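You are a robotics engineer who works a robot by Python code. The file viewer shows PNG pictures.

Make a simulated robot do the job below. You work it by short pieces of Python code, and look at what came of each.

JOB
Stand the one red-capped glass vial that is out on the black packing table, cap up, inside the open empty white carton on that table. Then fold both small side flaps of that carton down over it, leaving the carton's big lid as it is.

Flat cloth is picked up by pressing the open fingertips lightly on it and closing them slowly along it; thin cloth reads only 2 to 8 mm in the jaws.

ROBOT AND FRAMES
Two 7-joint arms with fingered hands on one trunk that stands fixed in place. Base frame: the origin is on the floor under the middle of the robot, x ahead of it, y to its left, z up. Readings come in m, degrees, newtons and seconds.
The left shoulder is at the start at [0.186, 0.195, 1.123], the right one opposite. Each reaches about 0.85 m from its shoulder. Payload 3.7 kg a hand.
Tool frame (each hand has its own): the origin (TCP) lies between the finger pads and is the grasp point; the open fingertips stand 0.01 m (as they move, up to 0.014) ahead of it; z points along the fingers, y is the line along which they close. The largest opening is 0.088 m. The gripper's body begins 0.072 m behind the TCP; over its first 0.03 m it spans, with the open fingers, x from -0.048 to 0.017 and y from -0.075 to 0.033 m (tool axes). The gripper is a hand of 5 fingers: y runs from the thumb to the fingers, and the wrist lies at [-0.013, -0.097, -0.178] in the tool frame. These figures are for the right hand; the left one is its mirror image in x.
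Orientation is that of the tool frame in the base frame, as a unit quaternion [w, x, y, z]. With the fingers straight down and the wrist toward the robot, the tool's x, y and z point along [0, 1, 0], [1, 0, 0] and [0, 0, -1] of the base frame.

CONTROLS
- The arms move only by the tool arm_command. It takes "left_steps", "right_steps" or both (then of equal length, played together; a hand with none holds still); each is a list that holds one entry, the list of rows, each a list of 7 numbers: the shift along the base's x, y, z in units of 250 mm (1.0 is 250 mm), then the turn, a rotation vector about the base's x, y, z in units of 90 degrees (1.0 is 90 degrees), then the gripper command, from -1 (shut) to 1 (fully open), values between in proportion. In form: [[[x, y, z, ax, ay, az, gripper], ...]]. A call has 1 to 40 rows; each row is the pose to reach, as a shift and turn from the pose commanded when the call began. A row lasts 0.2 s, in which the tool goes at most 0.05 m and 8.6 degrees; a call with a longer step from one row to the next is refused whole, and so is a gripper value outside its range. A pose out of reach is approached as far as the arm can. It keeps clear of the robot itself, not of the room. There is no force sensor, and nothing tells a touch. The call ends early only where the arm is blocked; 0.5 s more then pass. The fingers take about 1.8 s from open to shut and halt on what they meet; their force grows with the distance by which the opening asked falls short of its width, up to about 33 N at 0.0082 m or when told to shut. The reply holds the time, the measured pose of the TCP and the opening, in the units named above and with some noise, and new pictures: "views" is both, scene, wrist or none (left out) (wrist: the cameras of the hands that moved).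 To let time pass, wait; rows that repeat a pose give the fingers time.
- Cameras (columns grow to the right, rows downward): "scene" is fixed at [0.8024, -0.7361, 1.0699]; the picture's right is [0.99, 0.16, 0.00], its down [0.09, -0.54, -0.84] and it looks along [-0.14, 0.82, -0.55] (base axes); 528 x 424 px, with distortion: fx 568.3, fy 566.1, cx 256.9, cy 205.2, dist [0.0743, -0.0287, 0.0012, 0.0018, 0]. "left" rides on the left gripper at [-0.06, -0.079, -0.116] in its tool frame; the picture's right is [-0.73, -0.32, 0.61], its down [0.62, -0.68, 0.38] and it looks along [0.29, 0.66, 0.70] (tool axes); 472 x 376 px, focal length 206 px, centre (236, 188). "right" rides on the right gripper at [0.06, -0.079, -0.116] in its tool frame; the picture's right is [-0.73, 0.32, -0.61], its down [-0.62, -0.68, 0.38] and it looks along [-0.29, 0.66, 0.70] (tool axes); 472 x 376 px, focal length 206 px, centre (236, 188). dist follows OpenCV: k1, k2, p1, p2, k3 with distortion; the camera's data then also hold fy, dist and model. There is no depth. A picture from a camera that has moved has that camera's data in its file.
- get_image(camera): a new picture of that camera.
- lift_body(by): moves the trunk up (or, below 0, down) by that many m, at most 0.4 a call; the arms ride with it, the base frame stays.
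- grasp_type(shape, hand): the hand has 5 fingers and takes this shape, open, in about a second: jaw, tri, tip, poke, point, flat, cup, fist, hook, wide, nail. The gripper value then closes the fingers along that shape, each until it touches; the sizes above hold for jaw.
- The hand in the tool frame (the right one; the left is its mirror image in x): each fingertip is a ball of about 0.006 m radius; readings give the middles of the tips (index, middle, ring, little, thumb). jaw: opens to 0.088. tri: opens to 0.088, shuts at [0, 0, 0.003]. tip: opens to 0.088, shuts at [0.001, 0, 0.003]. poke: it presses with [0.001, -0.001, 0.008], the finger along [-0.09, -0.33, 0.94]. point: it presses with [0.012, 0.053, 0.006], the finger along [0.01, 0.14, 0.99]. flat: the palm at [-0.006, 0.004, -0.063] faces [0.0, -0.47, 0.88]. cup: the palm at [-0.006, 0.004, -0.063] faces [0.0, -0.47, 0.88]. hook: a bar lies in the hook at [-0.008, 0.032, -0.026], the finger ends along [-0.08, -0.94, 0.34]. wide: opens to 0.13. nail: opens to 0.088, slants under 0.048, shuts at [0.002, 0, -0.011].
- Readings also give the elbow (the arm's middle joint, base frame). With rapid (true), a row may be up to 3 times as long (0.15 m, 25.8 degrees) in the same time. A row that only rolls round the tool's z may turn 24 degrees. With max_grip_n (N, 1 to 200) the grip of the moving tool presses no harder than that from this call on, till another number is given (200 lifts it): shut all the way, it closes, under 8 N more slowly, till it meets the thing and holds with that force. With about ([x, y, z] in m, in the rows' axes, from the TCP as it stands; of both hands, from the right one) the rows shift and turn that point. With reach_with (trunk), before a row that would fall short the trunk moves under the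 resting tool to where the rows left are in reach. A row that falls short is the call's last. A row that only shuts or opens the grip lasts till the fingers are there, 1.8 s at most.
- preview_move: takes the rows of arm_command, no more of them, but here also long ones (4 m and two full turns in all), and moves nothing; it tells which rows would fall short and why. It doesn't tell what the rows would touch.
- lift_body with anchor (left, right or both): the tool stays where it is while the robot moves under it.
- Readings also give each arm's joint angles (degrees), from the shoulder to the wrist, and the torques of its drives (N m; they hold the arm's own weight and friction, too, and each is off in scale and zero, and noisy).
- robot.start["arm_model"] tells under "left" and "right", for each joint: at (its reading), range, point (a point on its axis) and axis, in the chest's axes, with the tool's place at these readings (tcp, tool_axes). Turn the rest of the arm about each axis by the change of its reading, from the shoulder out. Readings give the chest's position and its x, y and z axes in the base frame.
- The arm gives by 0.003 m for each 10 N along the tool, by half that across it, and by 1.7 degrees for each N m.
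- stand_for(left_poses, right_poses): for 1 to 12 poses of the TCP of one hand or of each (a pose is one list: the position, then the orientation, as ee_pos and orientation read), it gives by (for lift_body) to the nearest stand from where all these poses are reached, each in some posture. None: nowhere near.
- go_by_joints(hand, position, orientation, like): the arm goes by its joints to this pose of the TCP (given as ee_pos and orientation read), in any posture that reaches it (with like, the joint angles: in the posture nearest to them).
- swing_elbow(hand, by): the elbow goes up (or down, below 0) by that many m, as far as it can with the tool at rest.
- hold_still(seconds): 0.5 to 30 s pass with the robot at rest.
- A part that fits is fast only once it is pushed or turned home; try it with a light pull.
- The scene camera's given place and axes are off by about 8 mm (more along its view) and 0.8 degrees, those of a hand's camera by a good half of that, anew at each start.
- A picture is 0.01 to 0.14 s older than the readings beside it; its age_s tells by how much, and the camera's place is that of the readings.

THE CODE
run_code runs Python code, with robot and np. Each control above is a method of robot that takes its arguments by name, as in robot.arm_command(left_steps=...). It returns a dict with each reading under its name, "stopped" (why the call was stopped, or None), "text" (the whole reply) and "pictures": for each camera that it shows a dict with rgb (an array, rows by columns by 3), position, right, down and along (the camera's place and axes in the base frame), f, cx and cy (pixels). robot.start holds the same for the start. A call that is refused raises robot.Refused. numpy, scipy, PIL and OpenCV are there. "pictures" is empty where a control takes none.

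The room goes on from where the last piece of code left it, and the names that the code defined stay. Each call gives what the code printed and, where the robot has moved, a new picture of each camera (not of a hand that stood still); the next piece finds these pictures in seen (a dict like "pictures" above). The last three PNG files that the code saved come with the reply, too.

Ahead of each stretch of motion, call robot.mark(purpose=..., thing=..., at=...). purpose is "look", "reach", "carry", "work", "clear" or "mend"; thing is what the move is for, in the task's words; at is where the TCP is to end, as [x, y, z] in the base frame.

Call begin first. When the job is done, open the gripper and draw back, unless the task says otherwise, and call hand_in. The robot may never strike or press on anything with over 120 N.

Request:
begin()

```text
The code runs in /workdir/runs/start0.
t: 0.0
left_ee_pos: [0.6204, 0.0481, 0.8149]
left_orientation: [0.0, 0.707, 0.707, 0.0]
left_opening: 0.0879
left_shape: jaw
left_fingertips: [[-0.0047, 0.0492, 0.0013], [0.0088, 0.0495, 0.0033], [0.0231, 0.0503, -0.0001], [0.0357, 0.0481, -0.0167], [0.0003, -0.0495, 0.0015]]
left_joint angles: [49.1, 9.4, -33.1, 116.9, -0.7, -99.0, 34.2]
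left_joint torques: [12.12, -1.96, 1.41, 5.64, -0.23, 0.43, 0.21]
left_elbow: [0.3302, 0.2345, 0.8227]
right_ee_pos: [0.4602, -0.3087, 0.7949]
right_orientation: [0.001, 0.707, 0.707, -0.001]
right_opening: 0.0878
right_shape: jaw
right_fingertips: [[0.0045, 0.0488, 0.0022], [-0.0096, 0.0499, 0.0029], [-0.0229, 0.0505, -0.0002], [-0.0357, 0.0479, -0.0164], [-0.0002, -0.0501, 0.0011]]
right_joint angles: [-11.8, 57.3, 15.5, 142.4, 30.3, -64.3, 39.9]
right_joint torques: [1.08, 7.37, 4.01, 4.03, -0.18, 0.39, 0.02]
right_elbow: [0.0991, -0.477, 0.9658]
trunk travel left (down, up): [-0.147, 0.269]
chest position: [0.1691, 0.0001, 1.1311]
chest axes: [[0.8884, -0.0002, -0.4592], [0.0002, 1.0, 0.0], [0.4592, -0.0001, 0.8884]]
at 0 s; pictures: scene, right, left
```

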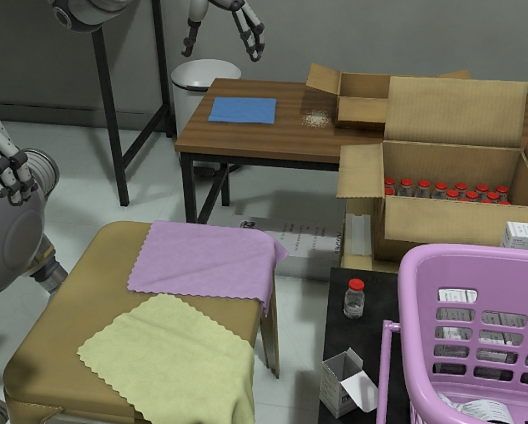

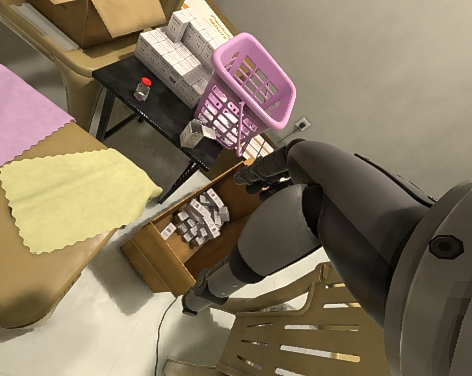

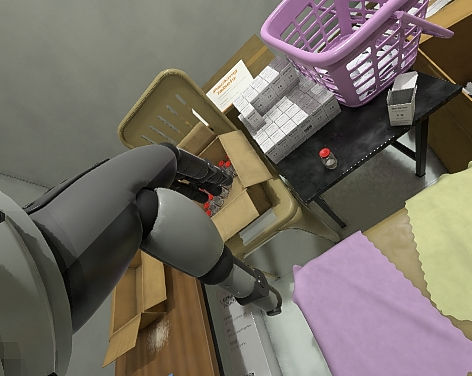

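```python
import numpy as np, cv2
from PIL import Image
S=robot.start
print(S.keys())
for k,v in S['pictures'].items():
    print(k,{a:(b if a!='rgb' else b.shape) for a,b in v.items()})
print(S['arm_model'])
def crop(p,x0,y0,x1,y1,s,name,grid=10):
    im=Image.fromarray(p['rgb']).crop((x0,y0,x1,y1)).resize(((x1-x0)*s,(y1-y0)*s),Image.BICUBIC)
    im=np.array(im)
    if grid:
        for x in range((x0//grid+1)*grid,x1,grid):
            X=int((x-x0+0.5)*s); cv2.line(im,(X,0),(X,8),(0,255,255),1); cv2.putText(im,str(x),(X-12,20),0,0.35,(0,255,255),1)
        for y in range((y0//grid+1)*grid,y1,grid):
            Y=int((y-y0+0.5)*s); cv2.line(im,(0,Y),(8,Y),(0,255,255),1); cv2.putText(im,str(y),(10,Y+4),0,0.35,(0,255,255),1)
    Image.fromarray(im).save(name)
P0=S['pictures']
crop(P0['scene'],300,260,420,424,6,'a.png')
crop(P0['right'],110,60,240,170,7,'b.png')
crop(P0['left'],300,55,440,185,7,'c.png')
```

```text
dict_keys(['stopped', 'text', 't', 'left_ee_pos', 'left_orientation', 'left_opening', 'left_shape', 'left_fingertips', 'left_joint angles', 'left_joint torques', 'left_elbow', 'right_ee_pos', 'right_orientation', 'right_opening', 'right_shape', 'right_fingertips', 'right_joint angles', 'right_joint torques', 'right_elbow', 'trunk travel left (down, up)', 'chest position', 'chest axes', 'pictures', 'arm_model'])
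scene {'position': array([ 0.8024, -0.7361,  1.0699]), 'right': array([0.9865, 0.1637, 0.    ]), 'down': array([ 0.09  , -0.5422, -0.8354]), 'along': array([-0.1368,  0.8241, -0.5496]), 'f': 568.3, 'cx': 256.9, 'cy': 205.2, 'fy': 566.1, 'dist': array([ 0.0743, -0.0287,  0.0012,  0.0018,  0.    ]), 'model': 'radial', 'age_s': 0.11, 'rgb': (424, 528, 3)}
right {'position': array([ 0.381 , -0.2494,  0.9127]), 'right': array([ 0.3224, -0.7254,  0.6082]), 'down': array([-0.6816, -0.6238, -0.3825]), 'along': array([ 0.6569, -0.2911, -0.6955]), 'f': 205.5, 'cx': 236.0, 'cy': 188.0, 'age_s': 0.103, 'rgb': (376, 472, 3)}
left {'position': array([ 0.5414, -0.0123,  0.931 ]), 'right': array([-0.3242, -0.7247, -0.608 ]), 'down': array([-0.6799,  0.6254, -0.383 ]), 'along': array([ 0.6578,  0.2892, -0.6955]), 'f': 205.5, 'cx': 236.0, 'cy': 188.0, 'age_s': 0.097, 'rgb': (376, 472, 3)}
{'left': {'at': [49.07, 9.41, -33.14, 116.87, -0.68, -99.01, 34.17], 'range': [[-66.0, 170.0], [-23.0, 147.0], [-147.0, 147.0], [2.0, 144.0], [-164.0, 164.0], [-115.0, 115.0], [-172.0, 172.0]], 'point': [[0.02, 0.125, 0.0], [0.02, 0.195, 0.0], [0.0944, 0.2113, -0.0645], [0.2865, 0.2332, -0.1979], [0.3357, 0.1757, -0.1283], [0.3802, 0.0598, 0.0397], [0.4297, 0.0598, 0.0158]], 'axis': [[0.0, -1.0, 0.0], [0.6551, 0.0, 0.7555], [-0.7453, -0.1634, 0.6463], [-0.2548, -0.8261, -0.5027], [-0.2127, 0.555, -0.8042], [-0.2435, -0.8272, -0.5064], [-0.9013, 0.0002, 0.4332]], 'slides': [False, False, False, False, False, False, False], 'tcp': [0.5479, 0.0471, -0.0738], 'tool_axes': [[0.0003, 1.0, 0.0001], [0.8884, -0.0003, 0.4591], [0.4591, 0.0, -0.8884]]}, 'right': {'at': [-11.81, 57.28, 15.52, 142.41, 30.25, -64.27, 39.93], 'range': [[-66.0, 170.0], [-23.0, 147.0], [-147.0, 147.0], [2.0, 144.0], [-164.0, 164.0], [-115.0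, 115.0], [-172.0, 172.0]], 'point': [[0.02, -0.125, 0.0], [0.02, -0.195, 0.0], [0.009, -0.279, -0.0528], [0.0129, -0.4793, -0.1754], [0.1023, -0.4413, -0.1419], [0.2467, -0.3205, -0.0514], [0.2962, -0.3205, -0.0752]], 'axis': [[0.0, -1.0, 0.0], [-0.9788, 0.0, 0.2047], [-0.1106, -0.8414, -0.529], [-0.0961, -0.5208, 0.8483], [0.6911, 0.5785, 0.4334], [0.278, -0.7662, 0.5794], [0.9011, -0.0011, -0.4337]], 'slides': [False, False, False, False, False, False, False], 'tcp': [0.4143, -0.3081, -0.165], 'tool_axes': [[0.0005, 1.0, -0.0014], [0.8886, 0.0002, 0.4586], [0.4586, -0.0015, -0.8886]]}}
at 0 s; pictures: a.png, b.png, c.png
```

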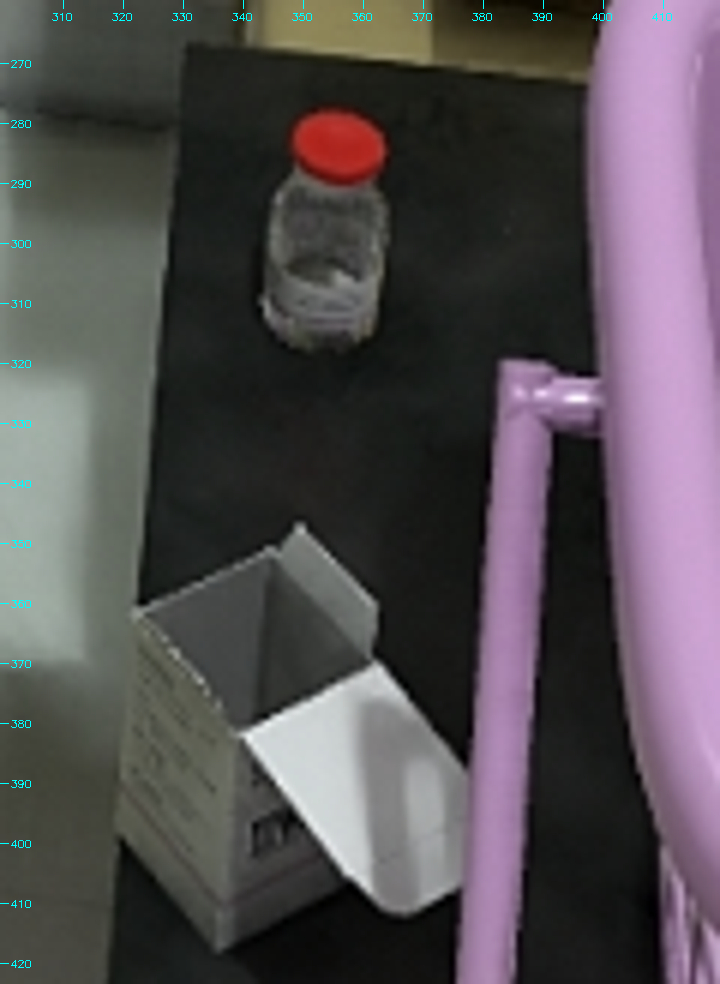

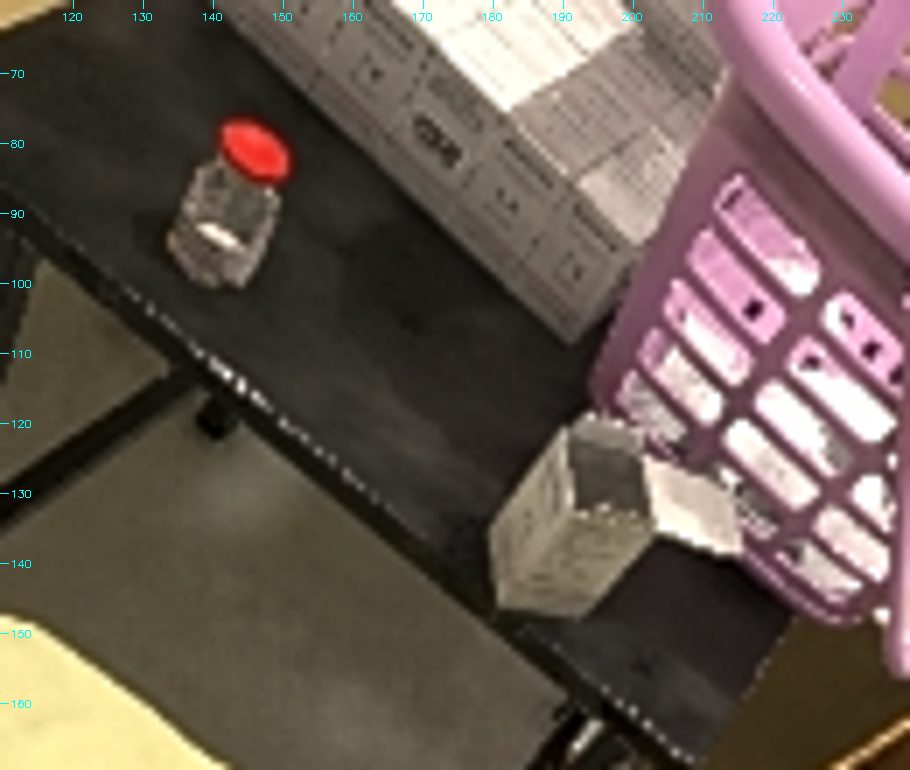

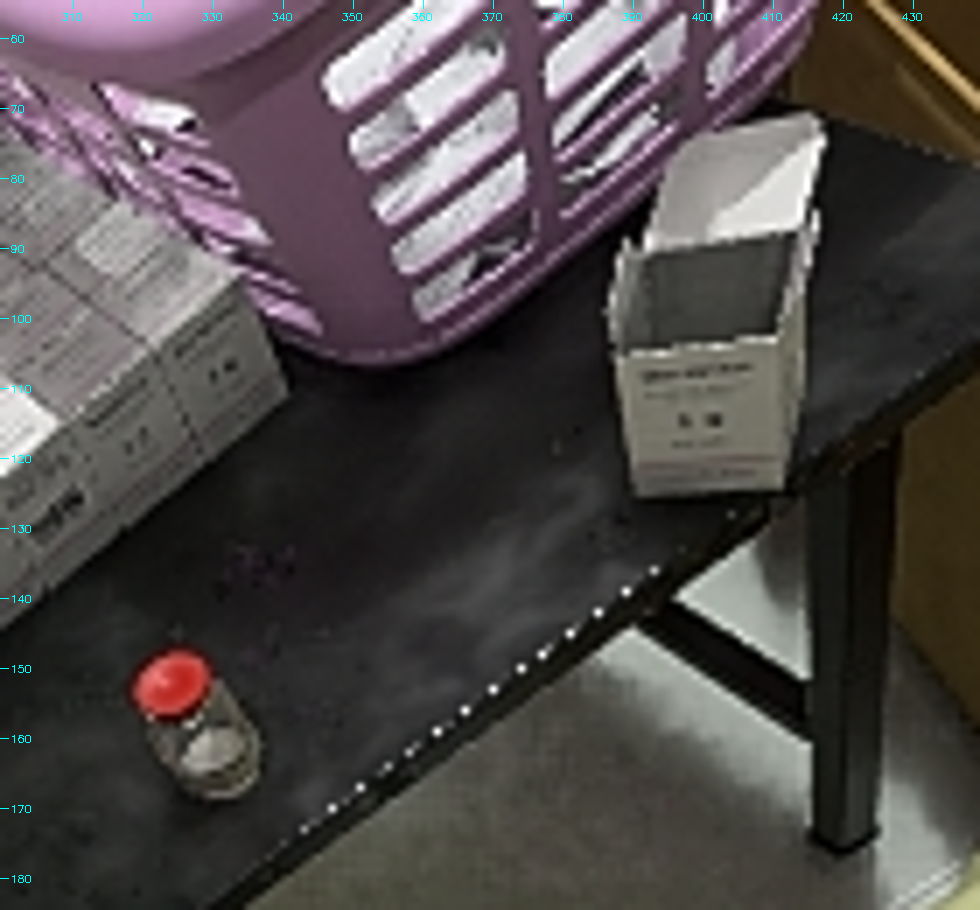

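```python
def ray(p,u,v):
    fy=p.get('fy',p['f'])
    if 'dist' in p:
        K=np.array([[p['f'],0,p['cx']],[0,fy,p['cy']],[0,0,1]])
        x,y=cv2.undistortPoints(np.array([[[u,v]]],float),K,np.array(p['dist']))[0,0]
    else: x,y=(u-p['cx'])/p['f'],(v-p['cy'])/fy
    d=x*np.array(p['right'])+y*np.array(p['down'])+np.array(p['along'])
    return np.array(p['position']),d/np.linalg.norm(d)
def proj(p,X):
    X=np.atleast_2d(X)-p['position']
    c=np.stack([X@p['right'],X@p['down'],X@p['along']],1)
    x,y=c[:,0]/c[:,2],c[:,1]/c[:,2]
    if 'dist' in p:
        k1,k2,p1,p2,k3=p['dist']; r2=x*x+y*y; R=1+k1*r2+k2*r2**2+k3*r2**3
        x,y=x*R+2*p1*x*y+p2*(r2+2*x*x), y*R+p1*(r2+2*y*y)+2*p2*x*y
    return np.stack([p['f']*x+p['cx'],p.get('fy',p['f'])*y+p['cy']],1)
def tri(obs):
    A=np.zeros((3,3));b=np.zeros(3)
    for p,u,v in obs:
        o,d=ray(p,u,v);M=np.eye(3)-np.outer(d,d);A+=M;b+=M@o
    X=np.linalg.solve(A,b)
    return X,[np.round(proj(p,X)[0]-[u,v],1) for p,u,v in obs]
def onz(p,u,v,z):
    o,d=ray(p,u,v);return o+d*(z-o[2])/d[2]
np.set_printoptions(precision=4,suppress=True,linewidth=160)
sc,rc,lc=P0['scene'],P0['right'],P0['left']
a=lambda X,Y:(sc,X/6+299.5,Y/6+259.5)
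b=lambda X,Y:(rc,X/7+109.5,Y/7+59.5)
c=lambda X,Y:(lc,X/7+299.5,Y/7+54.5)
print('cap',tri([a(339,144),b(256,149),c(172,683)]))
# A: near-left top corner (scene left), B: far top, C: hinge right, D: hinge near
print('A',tri([a(135,612),b(577,515),c(803,340)]))
print('B',tri([a(275,548),b(568,428),c(620,352)]))
print('C',tri([a(377,660),b(641,458),c(636,255)]))
print('D',tri([a(243,736),b(655,530),c(803,233)]))
print('Abot',tri([a(116,832),b(497,607),c(783,488)]))
print('Dbot',tri([a(218,953),b(580,617)]))
print('Bbot',tri([b(489,532),c(637,494)]))
print('lid',tri([a(400,915),b(742,553),c(822,120)]))
```

```text
cap (array([ 0.8426, -0.0704,  0.5076]), [array([ 0.5, -3.2]), array([2.3, 2.6]), array([-0.9,  1.8])])
A (array([ 0.7999, -0.2394,  0.5171]), [array([-1.8, -2.6]), array([1.7, 2.2]), array([-4. ,  1.5])])
B (array([ 0.8302, -0.216 ,  0.5188]), [array([ 0.2, -3.8]), array([1.6, 2.6]), array([-2.3,  1.6])])
C (array([ 0.8523, -0.242 ,  0.517 ]), [array([ 0.6, -3.2]), array([1.7, 1.5]), array([-1.2,  2.3])])
D (array([ 0.8251, -0.265 ,  0.516 ]), [array([-0.2, -3.4]), array([1.8, 2.1]), array([-2.7,  2.1])])
Abot (array([ 0.8021, -0.238 ,  0.4474]), [array([ 0.1, -3.1]), array([2. , 1.8]), array([-2.1,  2. ])])
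Dbot (array([ 0.8282, -0.2615,  0.4436]), [array([ 2.3, -3. ]), array([0. , 1.5])])
Bbot (array([ 0.8177, -0.2109,  0.4662]), [array([ 1. , -0.4]), array([0.2, 1.4])])
lid (array([ 0.856 , -0.2981,  0.5111]), [array([-0.6, -3.5]), array([1.6, 2.1]), array([-3.1,  2. ])])
at 0 s; pictures: none, as the robot has not moved
```

```python
def avg(cam,n=6):
    ims=[]
    for i in range(n):
        r=robot.get_image(camera=cam)
        p=r['pictures'][cam]; ims.append(p['rgb'].astype(float))
    q=dict(p); q['rgb']=np.clip(np.mean(ims,0),0,255).astype(np.uint8)
    return q
r=robot.get_image(camera='scene'); print(r.keys(), r['text'])
sc=avg('scene');rc=avg('right');lc=avg('left')
print(rc['position'],P0['right']['position'])
crop(sc,260,60,528,424,3,'a.png',20)
crop(rc,60,0,330,220,4,'b.png',20)
crop(lc,190,0,472,240,4,'c.png',20)
```

```text
dict_keys(['stopped', 'text', 'taken', 'pictures']) taken
[ 0.381  -0.2494  0.9127] [ 0.381  -0.2494  0.9127]
at 0 s; pictures: a.png, b.png, c.png
```

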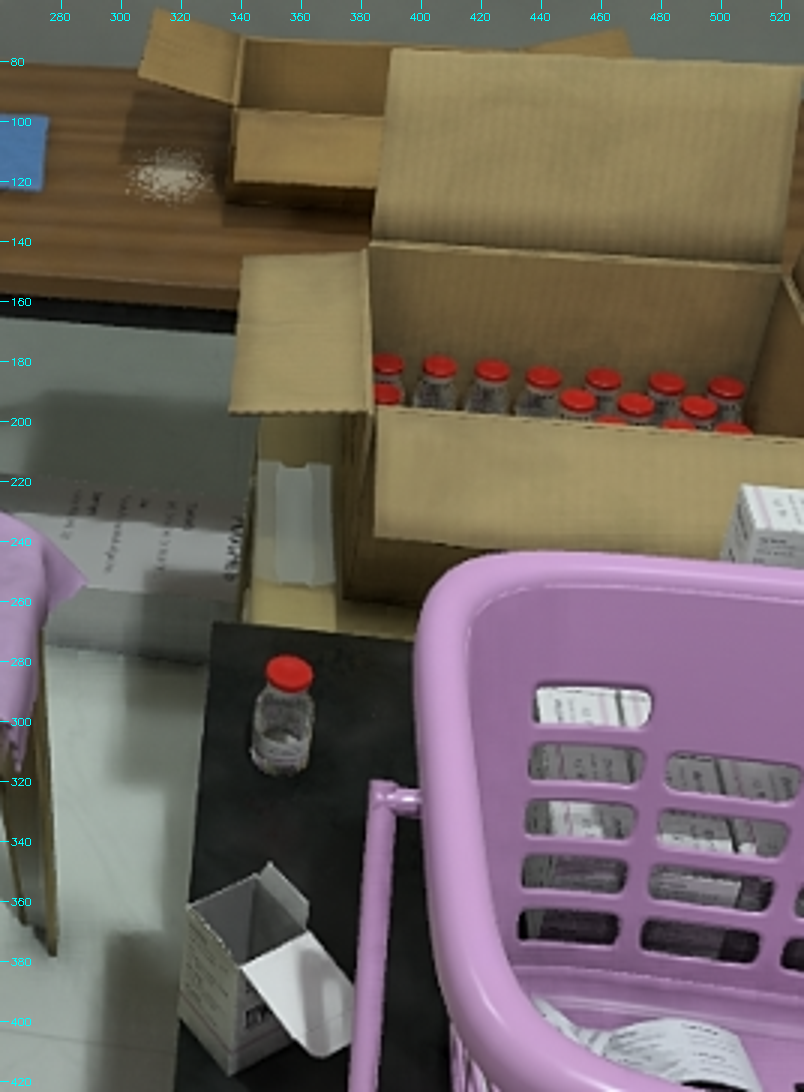

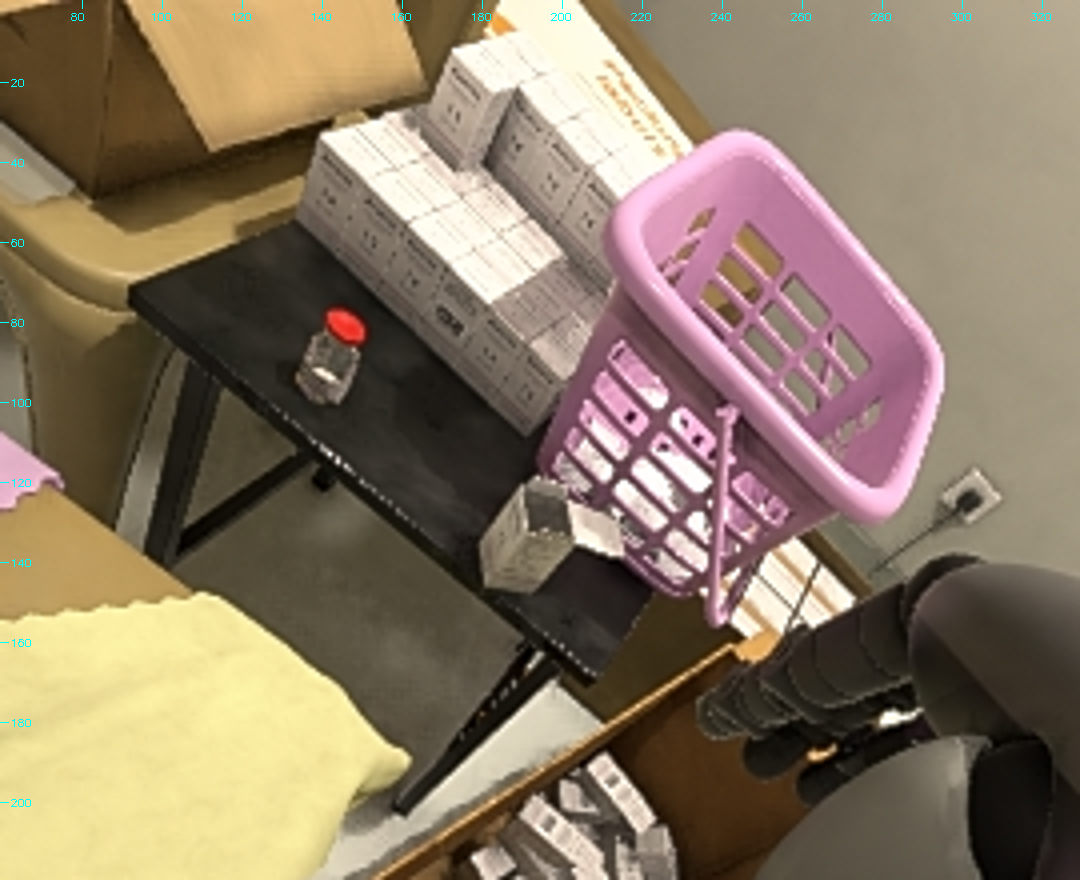

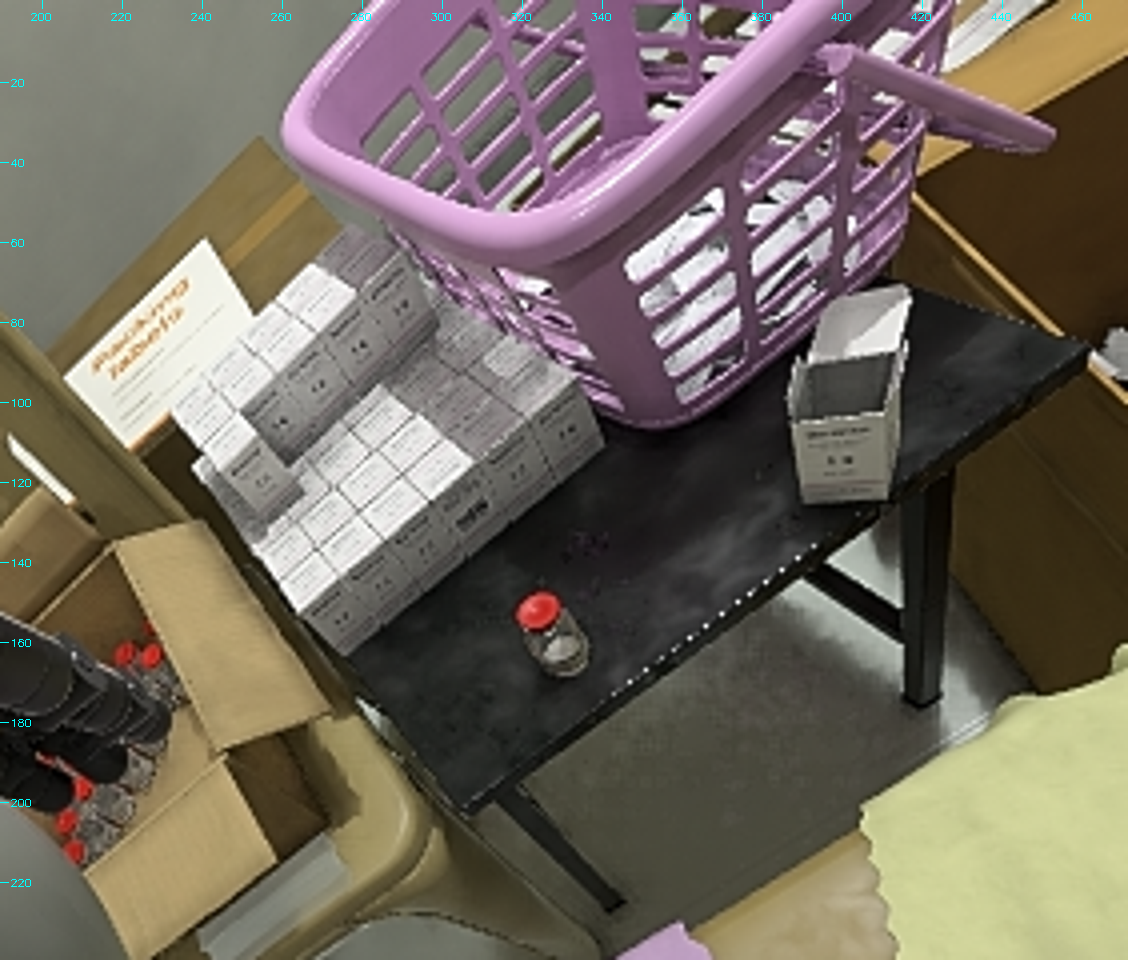

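```python
from scipy.spatial.transform import Rotation as Rot
from scipy.optimize import least_squares
def Rq(q): return Rot.from_quat([q[1],q[2],q[3],q[0]]).as_matrix()
def qR(R):
    q=Rot.from_matrix(R).as_quat(); return [q[3],q[0],q[1],q[2]]
def tips(r,h): return np.array(r[h+'_ee_pos'])+np.array(r[h+'_fingertips'])@Rq(r[h+'_orientation']).T
def mark(p,X,x0,y0,x1,y1,s,name,lines=(),grid=10):
    crop(p,x0,y0,x1,y1,s,name,grid)
    im=np.array(Image.open(name))
    f=lambda P:[(int((u-x0+.5)*s),int((v-y0+.5)*s)) for u,v in proj(p,P)]
    if X is not None:
        for q in f(X): cv2.circle(im,q,3,(0,255,0),1)
    for L in lines:
        q=f(L)
        for i in range(len(q)-1): cv2.line(im,q[i],q[i+1],(0,255,0),1)
    Image.fromarray(im).save(name)
mark(sc,tips(S,'left'),170,0,280,70,8,'a.png')
mark(rc,tips(S,'right'),170,140,300,330,5,'b.png')
mark(lc,tips(S,'left'),170,150,300,330,5,'c.png')
print(proj(sc,tips(S,'left')),proj(sc,tips(S,'right')))
```

```text
[[254.5527  48.7618]
 [256.3493  47.1584]
 [258.5337  41.7163]
 [258.4729  27.4495]
 [187.2594  44.0838]] [[ 28.1955 175.0891]
 [ 21.923  183.2726]
 [ 14.3239 187.7928]
 [ -0.4506 179.3163]
 [-72.1622 167.8785]]
at 0 s; pictures: a.png, b.png, c.png
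```

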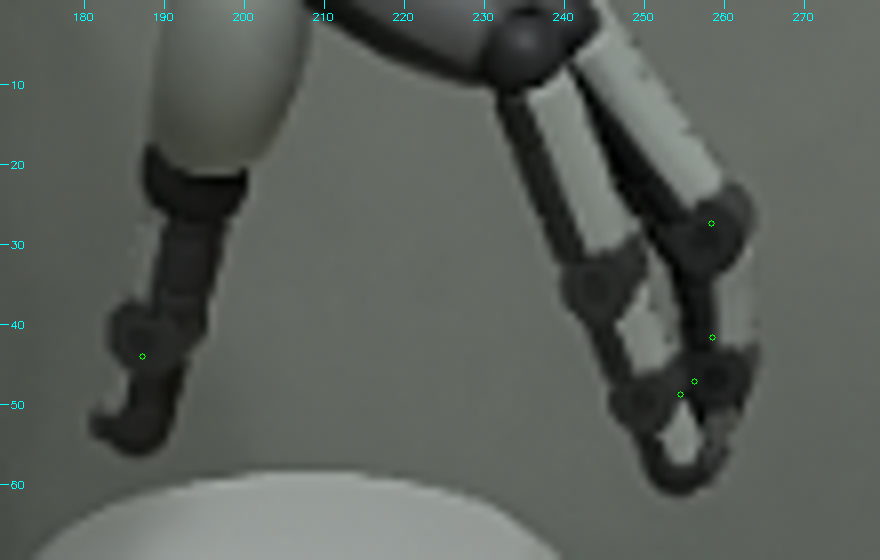

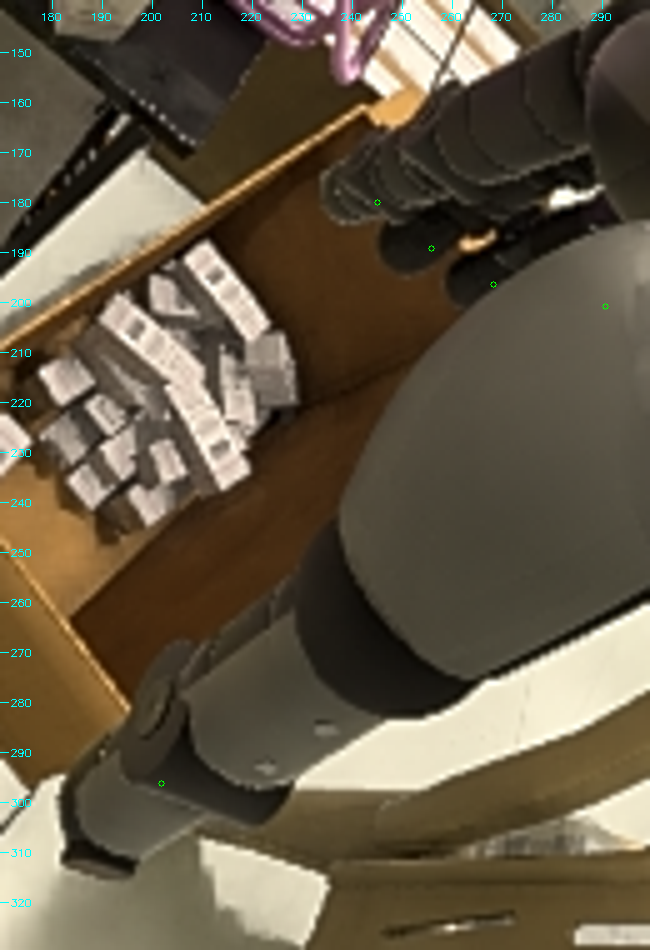

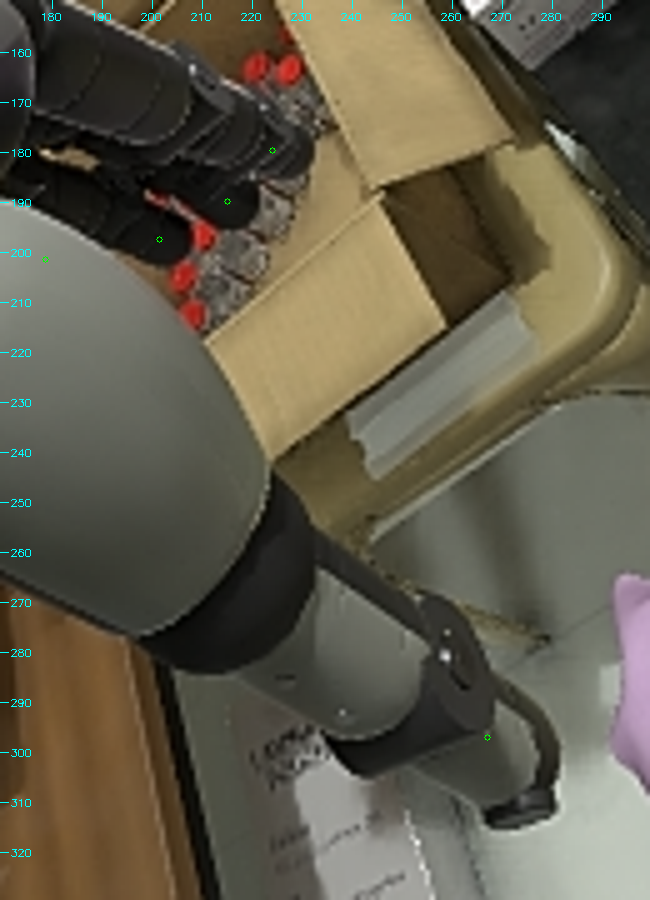

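```python
def corr(p,e,Rt=None):
    # e: 3 shift (camera axes), 3 rotvec (camera axes)
    q=dict(p); M=np.stack([p['right'],p['down'],p['along']],1)
    q['position']=np.array(p['position'])+M@e[:3]
    M2=M@Rot.from_rotvec(e[3:]).as_matrix()
    q['right'],q['down'],q['along']=M2.T
    return q
a=lambda X,Y:('s0',X/6+299.5,Y/6+259.5)
b=lambda X,Y:('r0',X/7+109.5,Y/7+59.5)
c=lambda X,Y:('l0',X/7+299.5,Y/7+54.5)
a2=lambda X,Y:('s0',X/3+259.5,Y/3+59.5)
b2=lambda X,Y:('r0',X/4+59.5,Y/4-.5)
c2=lambda X,Y:('l0',X/4+189.5,Y/4-.5)
views={'s0':('scene',sc),'r0':('right',rc),'l0':('left',lc)}
pts={
'cap':[a(339,144),b(256,149),c(172,683)],
'A':[a(135,612),b(577,515),c(803,340)],
'B':[a(275,548),b(568,428),c(620,352)],
'C':[a(377,660),b(641,458),c(636,255)],
'D':[a(243,736),b(655,530),c(803,233)],
'Ab':[a(116,832),b(497,607),c(783,488)],
'Db':[a(218,953),b(580,617)],
'Bb':[b(489,532),c(637,494)],
'tabL':[a2(212,622),b2(131,287),c2(463,810)],
'piv':[a2(382,793),b2(727,413),c2(838,60)],
'bigflap':[a2(376,536),b2(212,151),c2(222,753)],
'hend':[b2(718,615),c2(1048,135)],
'tabR':[b2(597,673),c2(1091,346)],
'st1':[b2(528,437),c2(604,444)],
'st2':[b2(297,220),c2(345,656)],
'st3':[b2(325,133),c2(299,613)],
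'flap2':[a2(230,411),('l0',223.5,241.5)],
'flap3':[a2(368,411),c2(275,860)],
}
known=[('s0',tips(S,'left')[4],186.5,52.0),('s0',tips(S,'left')[0],254.5,57.0),
       ('r0',tips(S,'right')[0],240.5,177.5),('r0',tips(S,'right')[1],252,188),('l0',tips(S,'left')[0],225.5,179.5),('l0',tips(S,'left')[1],215,189.5)]
camn=['scene','right','left']
def BA(pts,known,extra=None,ks=2.0):
    names=list(pts)
    X0=[tri([(views[v][1],u,w) for v,u,w in pts[n]])[0] for n in names]
    def res(x):
        E=dict(zip(camn,x[:18].reshape(3,6)));X=dict(zip(names,x[18:].reshape(-1,3)))
        V={k:corr(p,E[cn]) for k,(cn,p) in views.items()}
        r=[]
        for n in names:
            for v,u,w in pts[n]: r+=list((proj(V[v],X[n])[0]-[u,w])/0.6)
        for v,P,u,w in known: r+=list((proj(V[v],P)[0]-[u,w])/ks)
        r+=list(E['scene']/np.array([.005,.005,.008,.008,.008,.008]))
        for k in('right','left'): r+=list(E[k]/np.array([.003,.003,.004,.005,.005,.005]))
        if extra: r+=extra(X)
        return np.array(r)
    s=least_squares(res,np.r_[np.zeros(18),np.ravel(X0)],loss='soft_l1',x_scale=0.01)
    E=dict(zip(camn,s.x[:18].reshape(3,6)));X=dict(zip(names,s.x[18:].reshape(-1,3)))
    return E,X,s
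def ex(X):
    r=[(X[k][2]-X['tabL'][2])/.001 for k in('Ab','Db','Bb','tabR','st1','st2')]
    r+=[(X[k][2]-X['A'][2])/.001 for k in 'BCD']
    for k in 'ADB': r+=list((X[k][:2]-X[k+'b'][:2])/.001)
    return r
E,X,s=BA(pts,known,ex)
print(E,s.cost)
for k in X: print(k,X[k])
for i,j in('AB','BC','CD','DA'): d=X[j]-X[i]; print(i,j,np.linalg.norm(d),np.degrees(np.arctan2(d[1],d[0])))
```

```text
{'scene': array([ 0.0006, -0.0126, -0.0001, -0.0008, -0.0014,  0.0068]), 'right': array([ 0.0035,  0.0016,  0.001 , -0.0002,  0.    ,  0.0034]), 'left': array([-0.0001,  0.0001,  0.0035, -0.0014, -0.0025,  0.0004])} 152.6248008097822
cap [ 0.8398 -0.07    0.515 ]
A [ 0.7988 -0.2356  0.5236]
B [ 0.8276 -0.2134  0.5243]
C [ 0.8492 -0.239   0.5236]
D [ 0.8224 -0.2622  0.523 ]
Ab [ 0.7991 -0.2355  0.4553]
Db [ 0.8224 -0.2624  0.4555]
Bb [ 0.8277 -0.2133  0.4556]
tabL [0.7996 0.0358 0.4555]
piv [ 0.8646 -0.2797  0.645 ]
bigflap [0.8888 0.088  0.4874]
hend [ 0.8669 -0.3754  0.5227]
tabR [ 0.801  -0.3385  0.4558]
st1 [ 0.9558 -0.1823  0.4556]
st2 [0.9595 0.0371 0.4555]
st3 [0.9558 0.0363 0.5276]
flap2 [0.8005 0.225  0.4801]
flap3 [0.8854 0.2153 0.4925]
A B 0.03634029274082344 37.5325684037815
B C 0.03348565821143254 -49.811748824214504
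C D 0.035498212673372616 -139.06254579382505
D A 0.03564051274270022 131.48269059938994
at 0 s; pictures: none, as the robot has not moved
```

```python
def Rt(yaw,roll=0,pitch=0):
    R0=np.array([[0,1,0],[1,0,0],[0,0,-1.]]).T
    return Rot.from_euler('z',yaw,degrees=True).as_matrix()@R0@Rot.from_euler('y',roll,degrees=True).as_matrix()@Rot.from_euler('x',pitch,degrees=True).as_matrix()
print(Rt(90,-30))
V={k:corr(p,E[cn]) for k,(cn,p) in views.items()}
for n in pts: print(n,[np.round(proj(V[v],X[n])[0]-[u,w],1) for v,u,w in pts[n]])
vial=np.array([.84,-.07,.512]);cart=np.array([.8245,-.2376,.53])
for h in('right','left'):
  for yaw,roll in[(0,0),(-50,0),(39,0),(39,-30),(39,30),(84,-30),(84,-20),(84,-45),(-96,30)]:
    out=[]
    for P in(vial,cart):
        r=robot.stand_for(**{h+'_poses':[list(P)+qR(Rt(yaw,roll))]})
        out.append(r.get('by'))
    print(h,yaw,roll,out)
print(r)
```

```text
[[-0.866  0.     0.5  ]
 [ 0.     1.    -0.   ]
 [-0.5    0.    -0.866]]
cap [array([ 0. , -0.1]), array([0.4, 0.1]), array([0. , 0.4])]
A [array([-0.7,  0.5]), array([-0.1, -0.6]), array([-3. , -0.5])]
B [array([-0.1,  0.2]), array([-0.2,  0.5]), array([-0.5, -0. ])]
C [array([0.1, 0. ]), array([ 0.1, -0.7]), array([0.5, 0.3])]
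D [array([-0.4,  0. ]), array([ 0.3, -0.2]), array([-0.3, -0.4])]
Ab [array([-0. , -0.1]), array([ 0.5, -0.1]), array([0.3, 0.2])]
Db [array([ 0.1, -0.1]), array([-0.2,  0.2])]
Bb [array([ 0.4, -0. ]), array([0.1, 0.3])]
tabL [array([-0.1, -0.2]), array([0.6, 0.1]), array([-0.1,  0.4])]
piv [array([ 0.9, -0.6]), array([-0.9,  0.9]), array([1.4, 0.1])]
bigflap [array([0.1, 0.4]), array([-10.1,  -2.2]), array([22.4, -1.4])]
hend [array([-0.7,  0.2]), array([-0.1, -0.3])]
tabR [array([0.2, 1.2]), array([-0.2,  0.1])]
st1 [array([0.1, 0.1]), array([-0. ,  0.1])]
st2 [array([ 0.3, -0.1]), array([0.1, 0.4])]
st3 [array([-0.4,  0.1]), array([-0.1, -0.4])]
flap2 [array([ 0.5, -0.4]), array([19.9,  0.4])]
flap3 [array([-0.3,  0.4]), array([-25.1,  -0.4])]
right 0 0 [-0.1, -0.1]
right -50 0 [None, -0.1]
right 39 0 [-0.1, -0.1]
right 39 -30 [-0.1, -0.1]
right 39 30 [None, None]
right 84 -30 [-0.1, -0.1]
right 84 -20 [None, -0.1]
right 84 -45 [-0.1, -0.1]
right -96 30 [None, -0.1]
left 0 0 [None, None]
left -50 0 [None, None]
left 39 0 [None, None]
left 39 -30 [None, None]
left 39 30 [None, None]
left 84 -30 [None, None]
left 84 -20 [None, None]
left 84 -45 [None, None]
left -96 30 [None, None]
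{'stopped': None, 'text': 'by: None', 'by': None, 'pictures': {}}
at 0 s; pictures: scene
```

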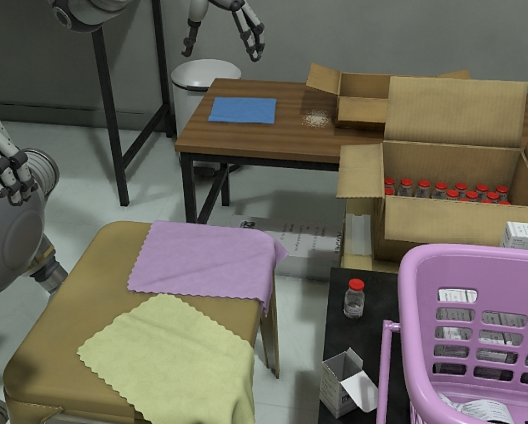

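```python
pts['bigflap']=pts['bigflap'][:2]; pts.pop('flap2'); pts.pop('flap3')
pts['A']=pts['A'][:2]
pts['cloth']=[a2(88,584),b2(64,486),c2(688,924)]
E,X,s=BA(pts,known,ex)
print(E,s.cost)
V={k:corr(p,E[cn]) for k,(cn,p) in views.items()}
for n in pts: print(n,X[n],[np.round(proj(V[v],X[n])[0]-[u,w],1) for v,u,w in pts[n]])
def rrect(x0,x1,y0,y1,r,z):
    P=[]
    for (cx,cy,a0) in[(x1-r,y1-r,0),(x0+r,y1-r,90),(x0+r,y0+r,180),(x1-r,y0+r,270)]:
        for t in np.radians(np.linspace(a0,a0+90,6)): P.append([cx+r*np.cos(t),cy+r*np.sin(t),z])
    return np.array(P+P[:1])
L=[rrect(.878,1.10,-.395,-.16,.04,.665),rrect(.925,1.06,-.36,-.19,.03,.458),np.array([X['piv'],X['hend']])]
mark(V['s0'],None,260,160,528,424,3,'a.png',L,20)
mark(V['r0'],None,60,0,330,220,3,'b.png',L,20)
mark(V['l0'],None,190,0,472,240,3,'c.png',L,20)
print(tri([(V['s0'],253,350),(V['r0'],162,190)]))
```

```text
{'scene': array([ 0.0035, -0.0125, -0.0073, -0.0036, -0.0046, -0.0002]), 'right': array([ 0.0032,  0.0007,  0.0006, -0.0042,  0.0009,  0.0059]), 'left': array([-0.0002,  0.0001,  0.0047, -0.0003, -0.0037,  0.0013])} 135.51933128838238
cap [ 0.8424 -0.07    0.5123] [array([ 0.2, -0.2]), array([0.2, 0.1]), array([0.2, 0.4])]
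A [ 0.8025 -0.2364  0.5204] [array([-0.2,  0.3]), array([ 0.1, -0.8])]
B [ 0.8308 -0.2142  0.5211] [array([-0.1,  0.2]), array([-0.2,  0.5]), array([-0.6, -0. ])]
C [ 0.8527 -0.2399  0.5204] [array([0.1, 0.1]), array([ 0.1, -0.8]), array([0.3, 0.2])]
D [ 0.8259 -0.2635  0.5197] [array([-0.4,  0. ]), array([ 0.4, -0.2]), array([-0.5, -0.6])]
Ab [ 0.8025 -0.2365  0.4511] [array([ 0. , -0.3]), array([ 0.5, -0.1]), array([0.2, 0.2])]
Db [ 0.826  -0.2638  0.4515] [array([ 0. , -0.2]), array([-0.1,  0.2])]
Bb [ 0.8309 -0.2141  0.4516] [array([ 0.4, -0. ]), array([0.1, 0.3])]
tabL [0.8019 0.0368 0.4516] [array([ 0.4, -0.2]), array([0.1, 0.4]), array([0.2, 0.7])]
piv [ 0.868  -0.2806  0.643 ] [array([ 0.7, -0.5]), array([-1. ,  0.6]), array([0.9, 0.1])]
bigflap [0.8873 0.0599 0.5065] [array([-0. ,  0.1]), array([ 0. , -0.1])]
hend [ 0.8706 -0.3779  0.5187] [array([-0.7,  0.2]), array([-0.1, -0.3])]
tabR [ 0.8038 -0.3401  0.4519] [array([0.2, 1.1]), array([-0.2,  0.1])]
st1 [ 0.9602 -0.1833  0.4516] [array([ 0.1, -0. ]), array([0. , 0.1])]
st2 [0.9646 0.0377 0.4515] [array([ 0.3, -0.2]), array([0.1, 0.3])]
st3 [0.9611 0.037  0.5239] [array([-0.5,  0.2]), array([-0.1, -0.5])]
cloth [ 0.6794 -0.0232  0.4689] [array([-34.2,  19.4]), array([ -0.4, -15.4]), array([-0.3, -3.9])]
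(array([ 0.6766, -0.2435,  0.484 ]), [array([-29.1,  22.4]), array([  1.2, -20. ])])
at 0 s; pictures: a.png, b.png, c.png
```

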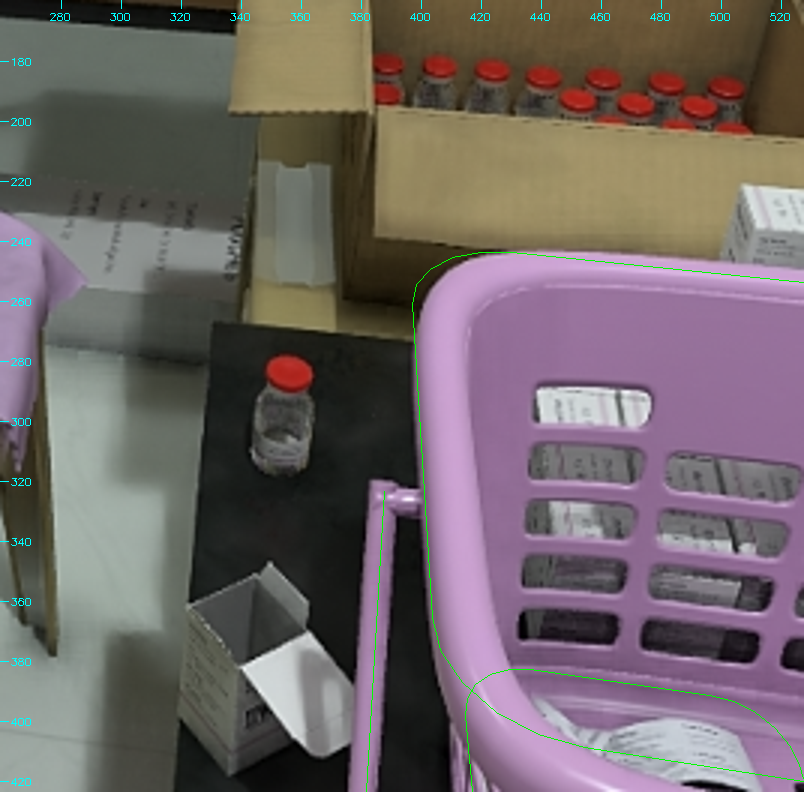

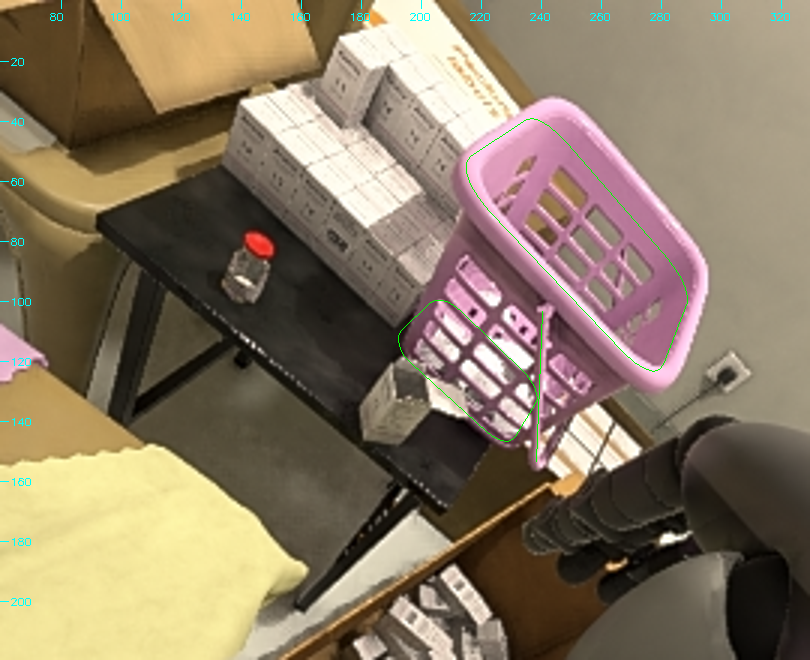

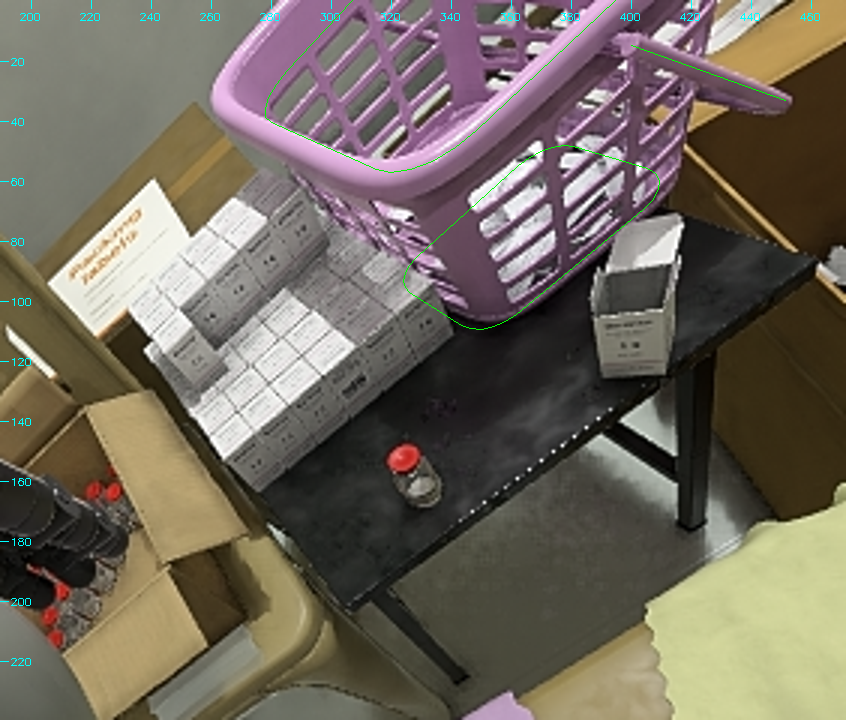

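```python
pts.pop('cloth')
E,X,s=BA(pts,known,ex)
print(E,s.cost)
V={k:corr(p,E[cn]) for k,(cn,p) in views.items()}
for n in pts: print(n,X[n])
T=lambda *o: tri([(V[v],u,w) for v,u,w in o])
print(T(('s0',163,293),b2(210,594),c2(862,810)))
print(T(('s0',79,351),('r0',0,172)))
print(T(('s0',153,220),('l0',293,266)))
print(T(('s0',268,312),b2(64,486),c2(688,924)))
for yaw,roll in[(84,-30),(39,-30),(0,0)]:
  for P in(vial,cart):
    print(robot.stand_for(right_poses=[list(P)+qR(Rt(yaw,roll))])['text'])
```

```text
{'scene': array([ 0.0015, -0.0115, -0.0017, -0.0006, -0.0025,  0.0046]), 'right': array([ 0.0033,  0.0013,  0.0023, -0.0013,  0.0011,  0.0047]), 'left': array([ 0.    ,  0.0002,  0.0019, -0.0006, -0.0038,  0.0008])} 15.623341476186074
cap [ 0.8404 -0.0708  0.5147]
A [ 0.8002 -0.2363  0.5234]
B [ 0.8283 -0.2144  0.524 ]
C [ 0.85   -0.24    0.5233]
D [ 0.8232 -0.2633  0.5227]
Ab [ 0.8    -0.2364  0.4546]
Db [ 0.8233 -0.2635  0.455 ]
Bb [ 0.8283 -0.2143  0.455 ]
tabL [0.8002 0.0352 0.455 ]
piv [ 0.8653 -0.281   0.645 ]
bigflap [0.8856 0.0586 0.5085]
hend [ 0.8668 -0.3764  0.523 ]
tabR [ 0.8012 -0.3397  0.4553]
st1 [ 0.9569 -0.1834  0.455 ]
st2 [0.9612 0.0363 0.4549]
st3 [0.9598 0.0364 0.5249]
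(array([ 0.6131, -0.132 ,  0.53  ]), [array([33.8, -6.5]), array([-9.1, -6.1]), array([50.8,  6.9])])
(array([ 0.4633, -0.1232,  0.4508]), [array([ 29.1, -39.6]), array([22.2, 41.5])])
(array([0.5738, 0.0355, 0.5924]), [array([ 43.8, -32.2]), array([67., 27.])])
(array([ 0.6982, -0.0179,  0.3867]), [array([-1.4, -1.2]), array([1.4, 1.9]), array([-2.3, -0.5])])
by: -0.1
by: -0.1
by: -0.1
by: -0.1
by: -0.1
by: -0.1
at 0 s; pictures: scene
```

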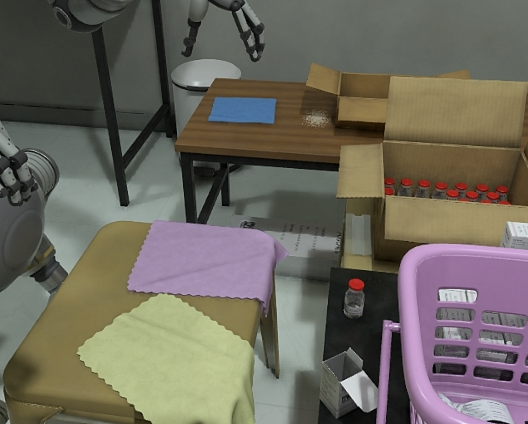

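```python
t=T(('s0',253,346),b2(210,594),c2(862,810)); print(t)
robot.mark(purpose='reach',thing='red-capped glass vial',at=[0.840,-0.071,0.512])
r=robot.lift_body(by=-0.13); print(r['text'])
r=robot.grasp_type(shape='tip',hand='right'); print(r['text'])
```

```text
(array([ 0.6903, -0.1195,  0.4079]), [array([-1.1, -0.3]), array([1.6, 0.2]), array([-1.2,  1. ])])
t: 2.1
left_ee_pos: [0.6213, 0.0473, 0.6861]
left_orientation: [0.0, 0.708, 0.706, -0.001]
left_opening: 0.0879
left_shape: jaw
left_fingertips: [[-0.0047, 0.0492, 0.0013], [0.0088, 0.0495, 0.0033], [0.0231, 0.0503, -0.0001], [0.0357, 0.0481, -0.0167], [0.0003, -0.0495, 0.0015]]
left_joint angles: [53.5, -4.2, -27.2, 133.7, -18.5, -103.0, 16.7]
left_joint torques: [6.82, -3.61, -1.62, 5.39, -0.01, 0.62, 0.2]
left_elbow: [0.3174, 0.1581, 0.6588]
right_ee_pos: [0.4039, -0.3094, 0.585]
right_orientation: [-0.128, 0.695, 0.696, -0.128]
right_opening: 0.0878
right_shape: jaw
right_fingertips: [[0.0045, 0.0488, 0.0022], [-0.0096, 0.0499, 0.0029], [-0.0229, 0.0505, -0.0002], [-0.0357, 0.0479, -0.0164], [-0.0002, -0.0501, 0.0011]]
right_joint angles: [-10.6, 51.5, 18.3, 144.0, 30.7, -66.0, 34.5]
right_joint torques: [-2.52, 3.86, 2.45, 4.43, -0.15, 0.32, 0.0]
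right_elbow: [0.1128, -0.4597, 0.8641]
trunk travel left (down, up): [-0.017, 0.399]
chest position: [0.2637, -0.0001, 1.0023]
chest axes: [[0.6299, 0.0, -0.7767], [0.0, 1.0, 0.0], [0.7767, 0.0, 0.6299]]
the right hand was carried 0.056 m aside
t: 3.0
left_ee_pos: [0.6214, 0.0471, 0.6857]
left_orientation: [0.0, 0.708, 0.706, -0.001]
left_opening: 0.0879
left_shape: jaw
left_fingertips: [[-0.0047, 0.0492, 0.0013], [0.0088, 0.0495, 0.0033], [0.0231, 0.0503, -0.0001], [0.0357, 0.0481, -0.0167], [0.0003, -0.0495, 0.0015]]
left_joint angles: [53.5, -4.1, -27.2, 133.6, -18.4, -103.0, 16.7]
left_joint torques: [6.75, -3.46, -1.54, 5.57, -0.05, 0.62, 0.16]
left_elbow: [0.3174, 0.1581, 0.6588]
right_ee_pos: [0.4037, -0.3095, 0.5845]
right_orientation: [-0.129, 0.696, 0.695, -0.128]
right_opening: 0.0861
right_shape: tip
right_fingertips: [[-0.0005, 0.048, 0.0023], [-0.0063, -0.0026, -0.0361], [-0.0222, -0.0064, -0.0419], [-0.031, -0.0078, -0.0463], [-0.0002, -0.0501, 0.0011]]
right_joint angles: [-10.5, 51.5, 18.3, 143.9, 30.7, -66.0, 34.5]
right_joint torques: [-2.7, 4.25, 2.63, 4.71, -0.03, 0.19, -0.02]
right_elbow: [0.1128, -0.4597, 0.8641]
trunk travel left (down, up): [-0.017, 0.399]
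chest position: [0.2637, -0.0001, 1.0023]
chest axes: [[0.6298, 0.0, -0.7767], [0.0, 1.0, 0.0], [0.7767, 0.0, 0.6298]]
at 3 s; pictures: scene, right, left
```

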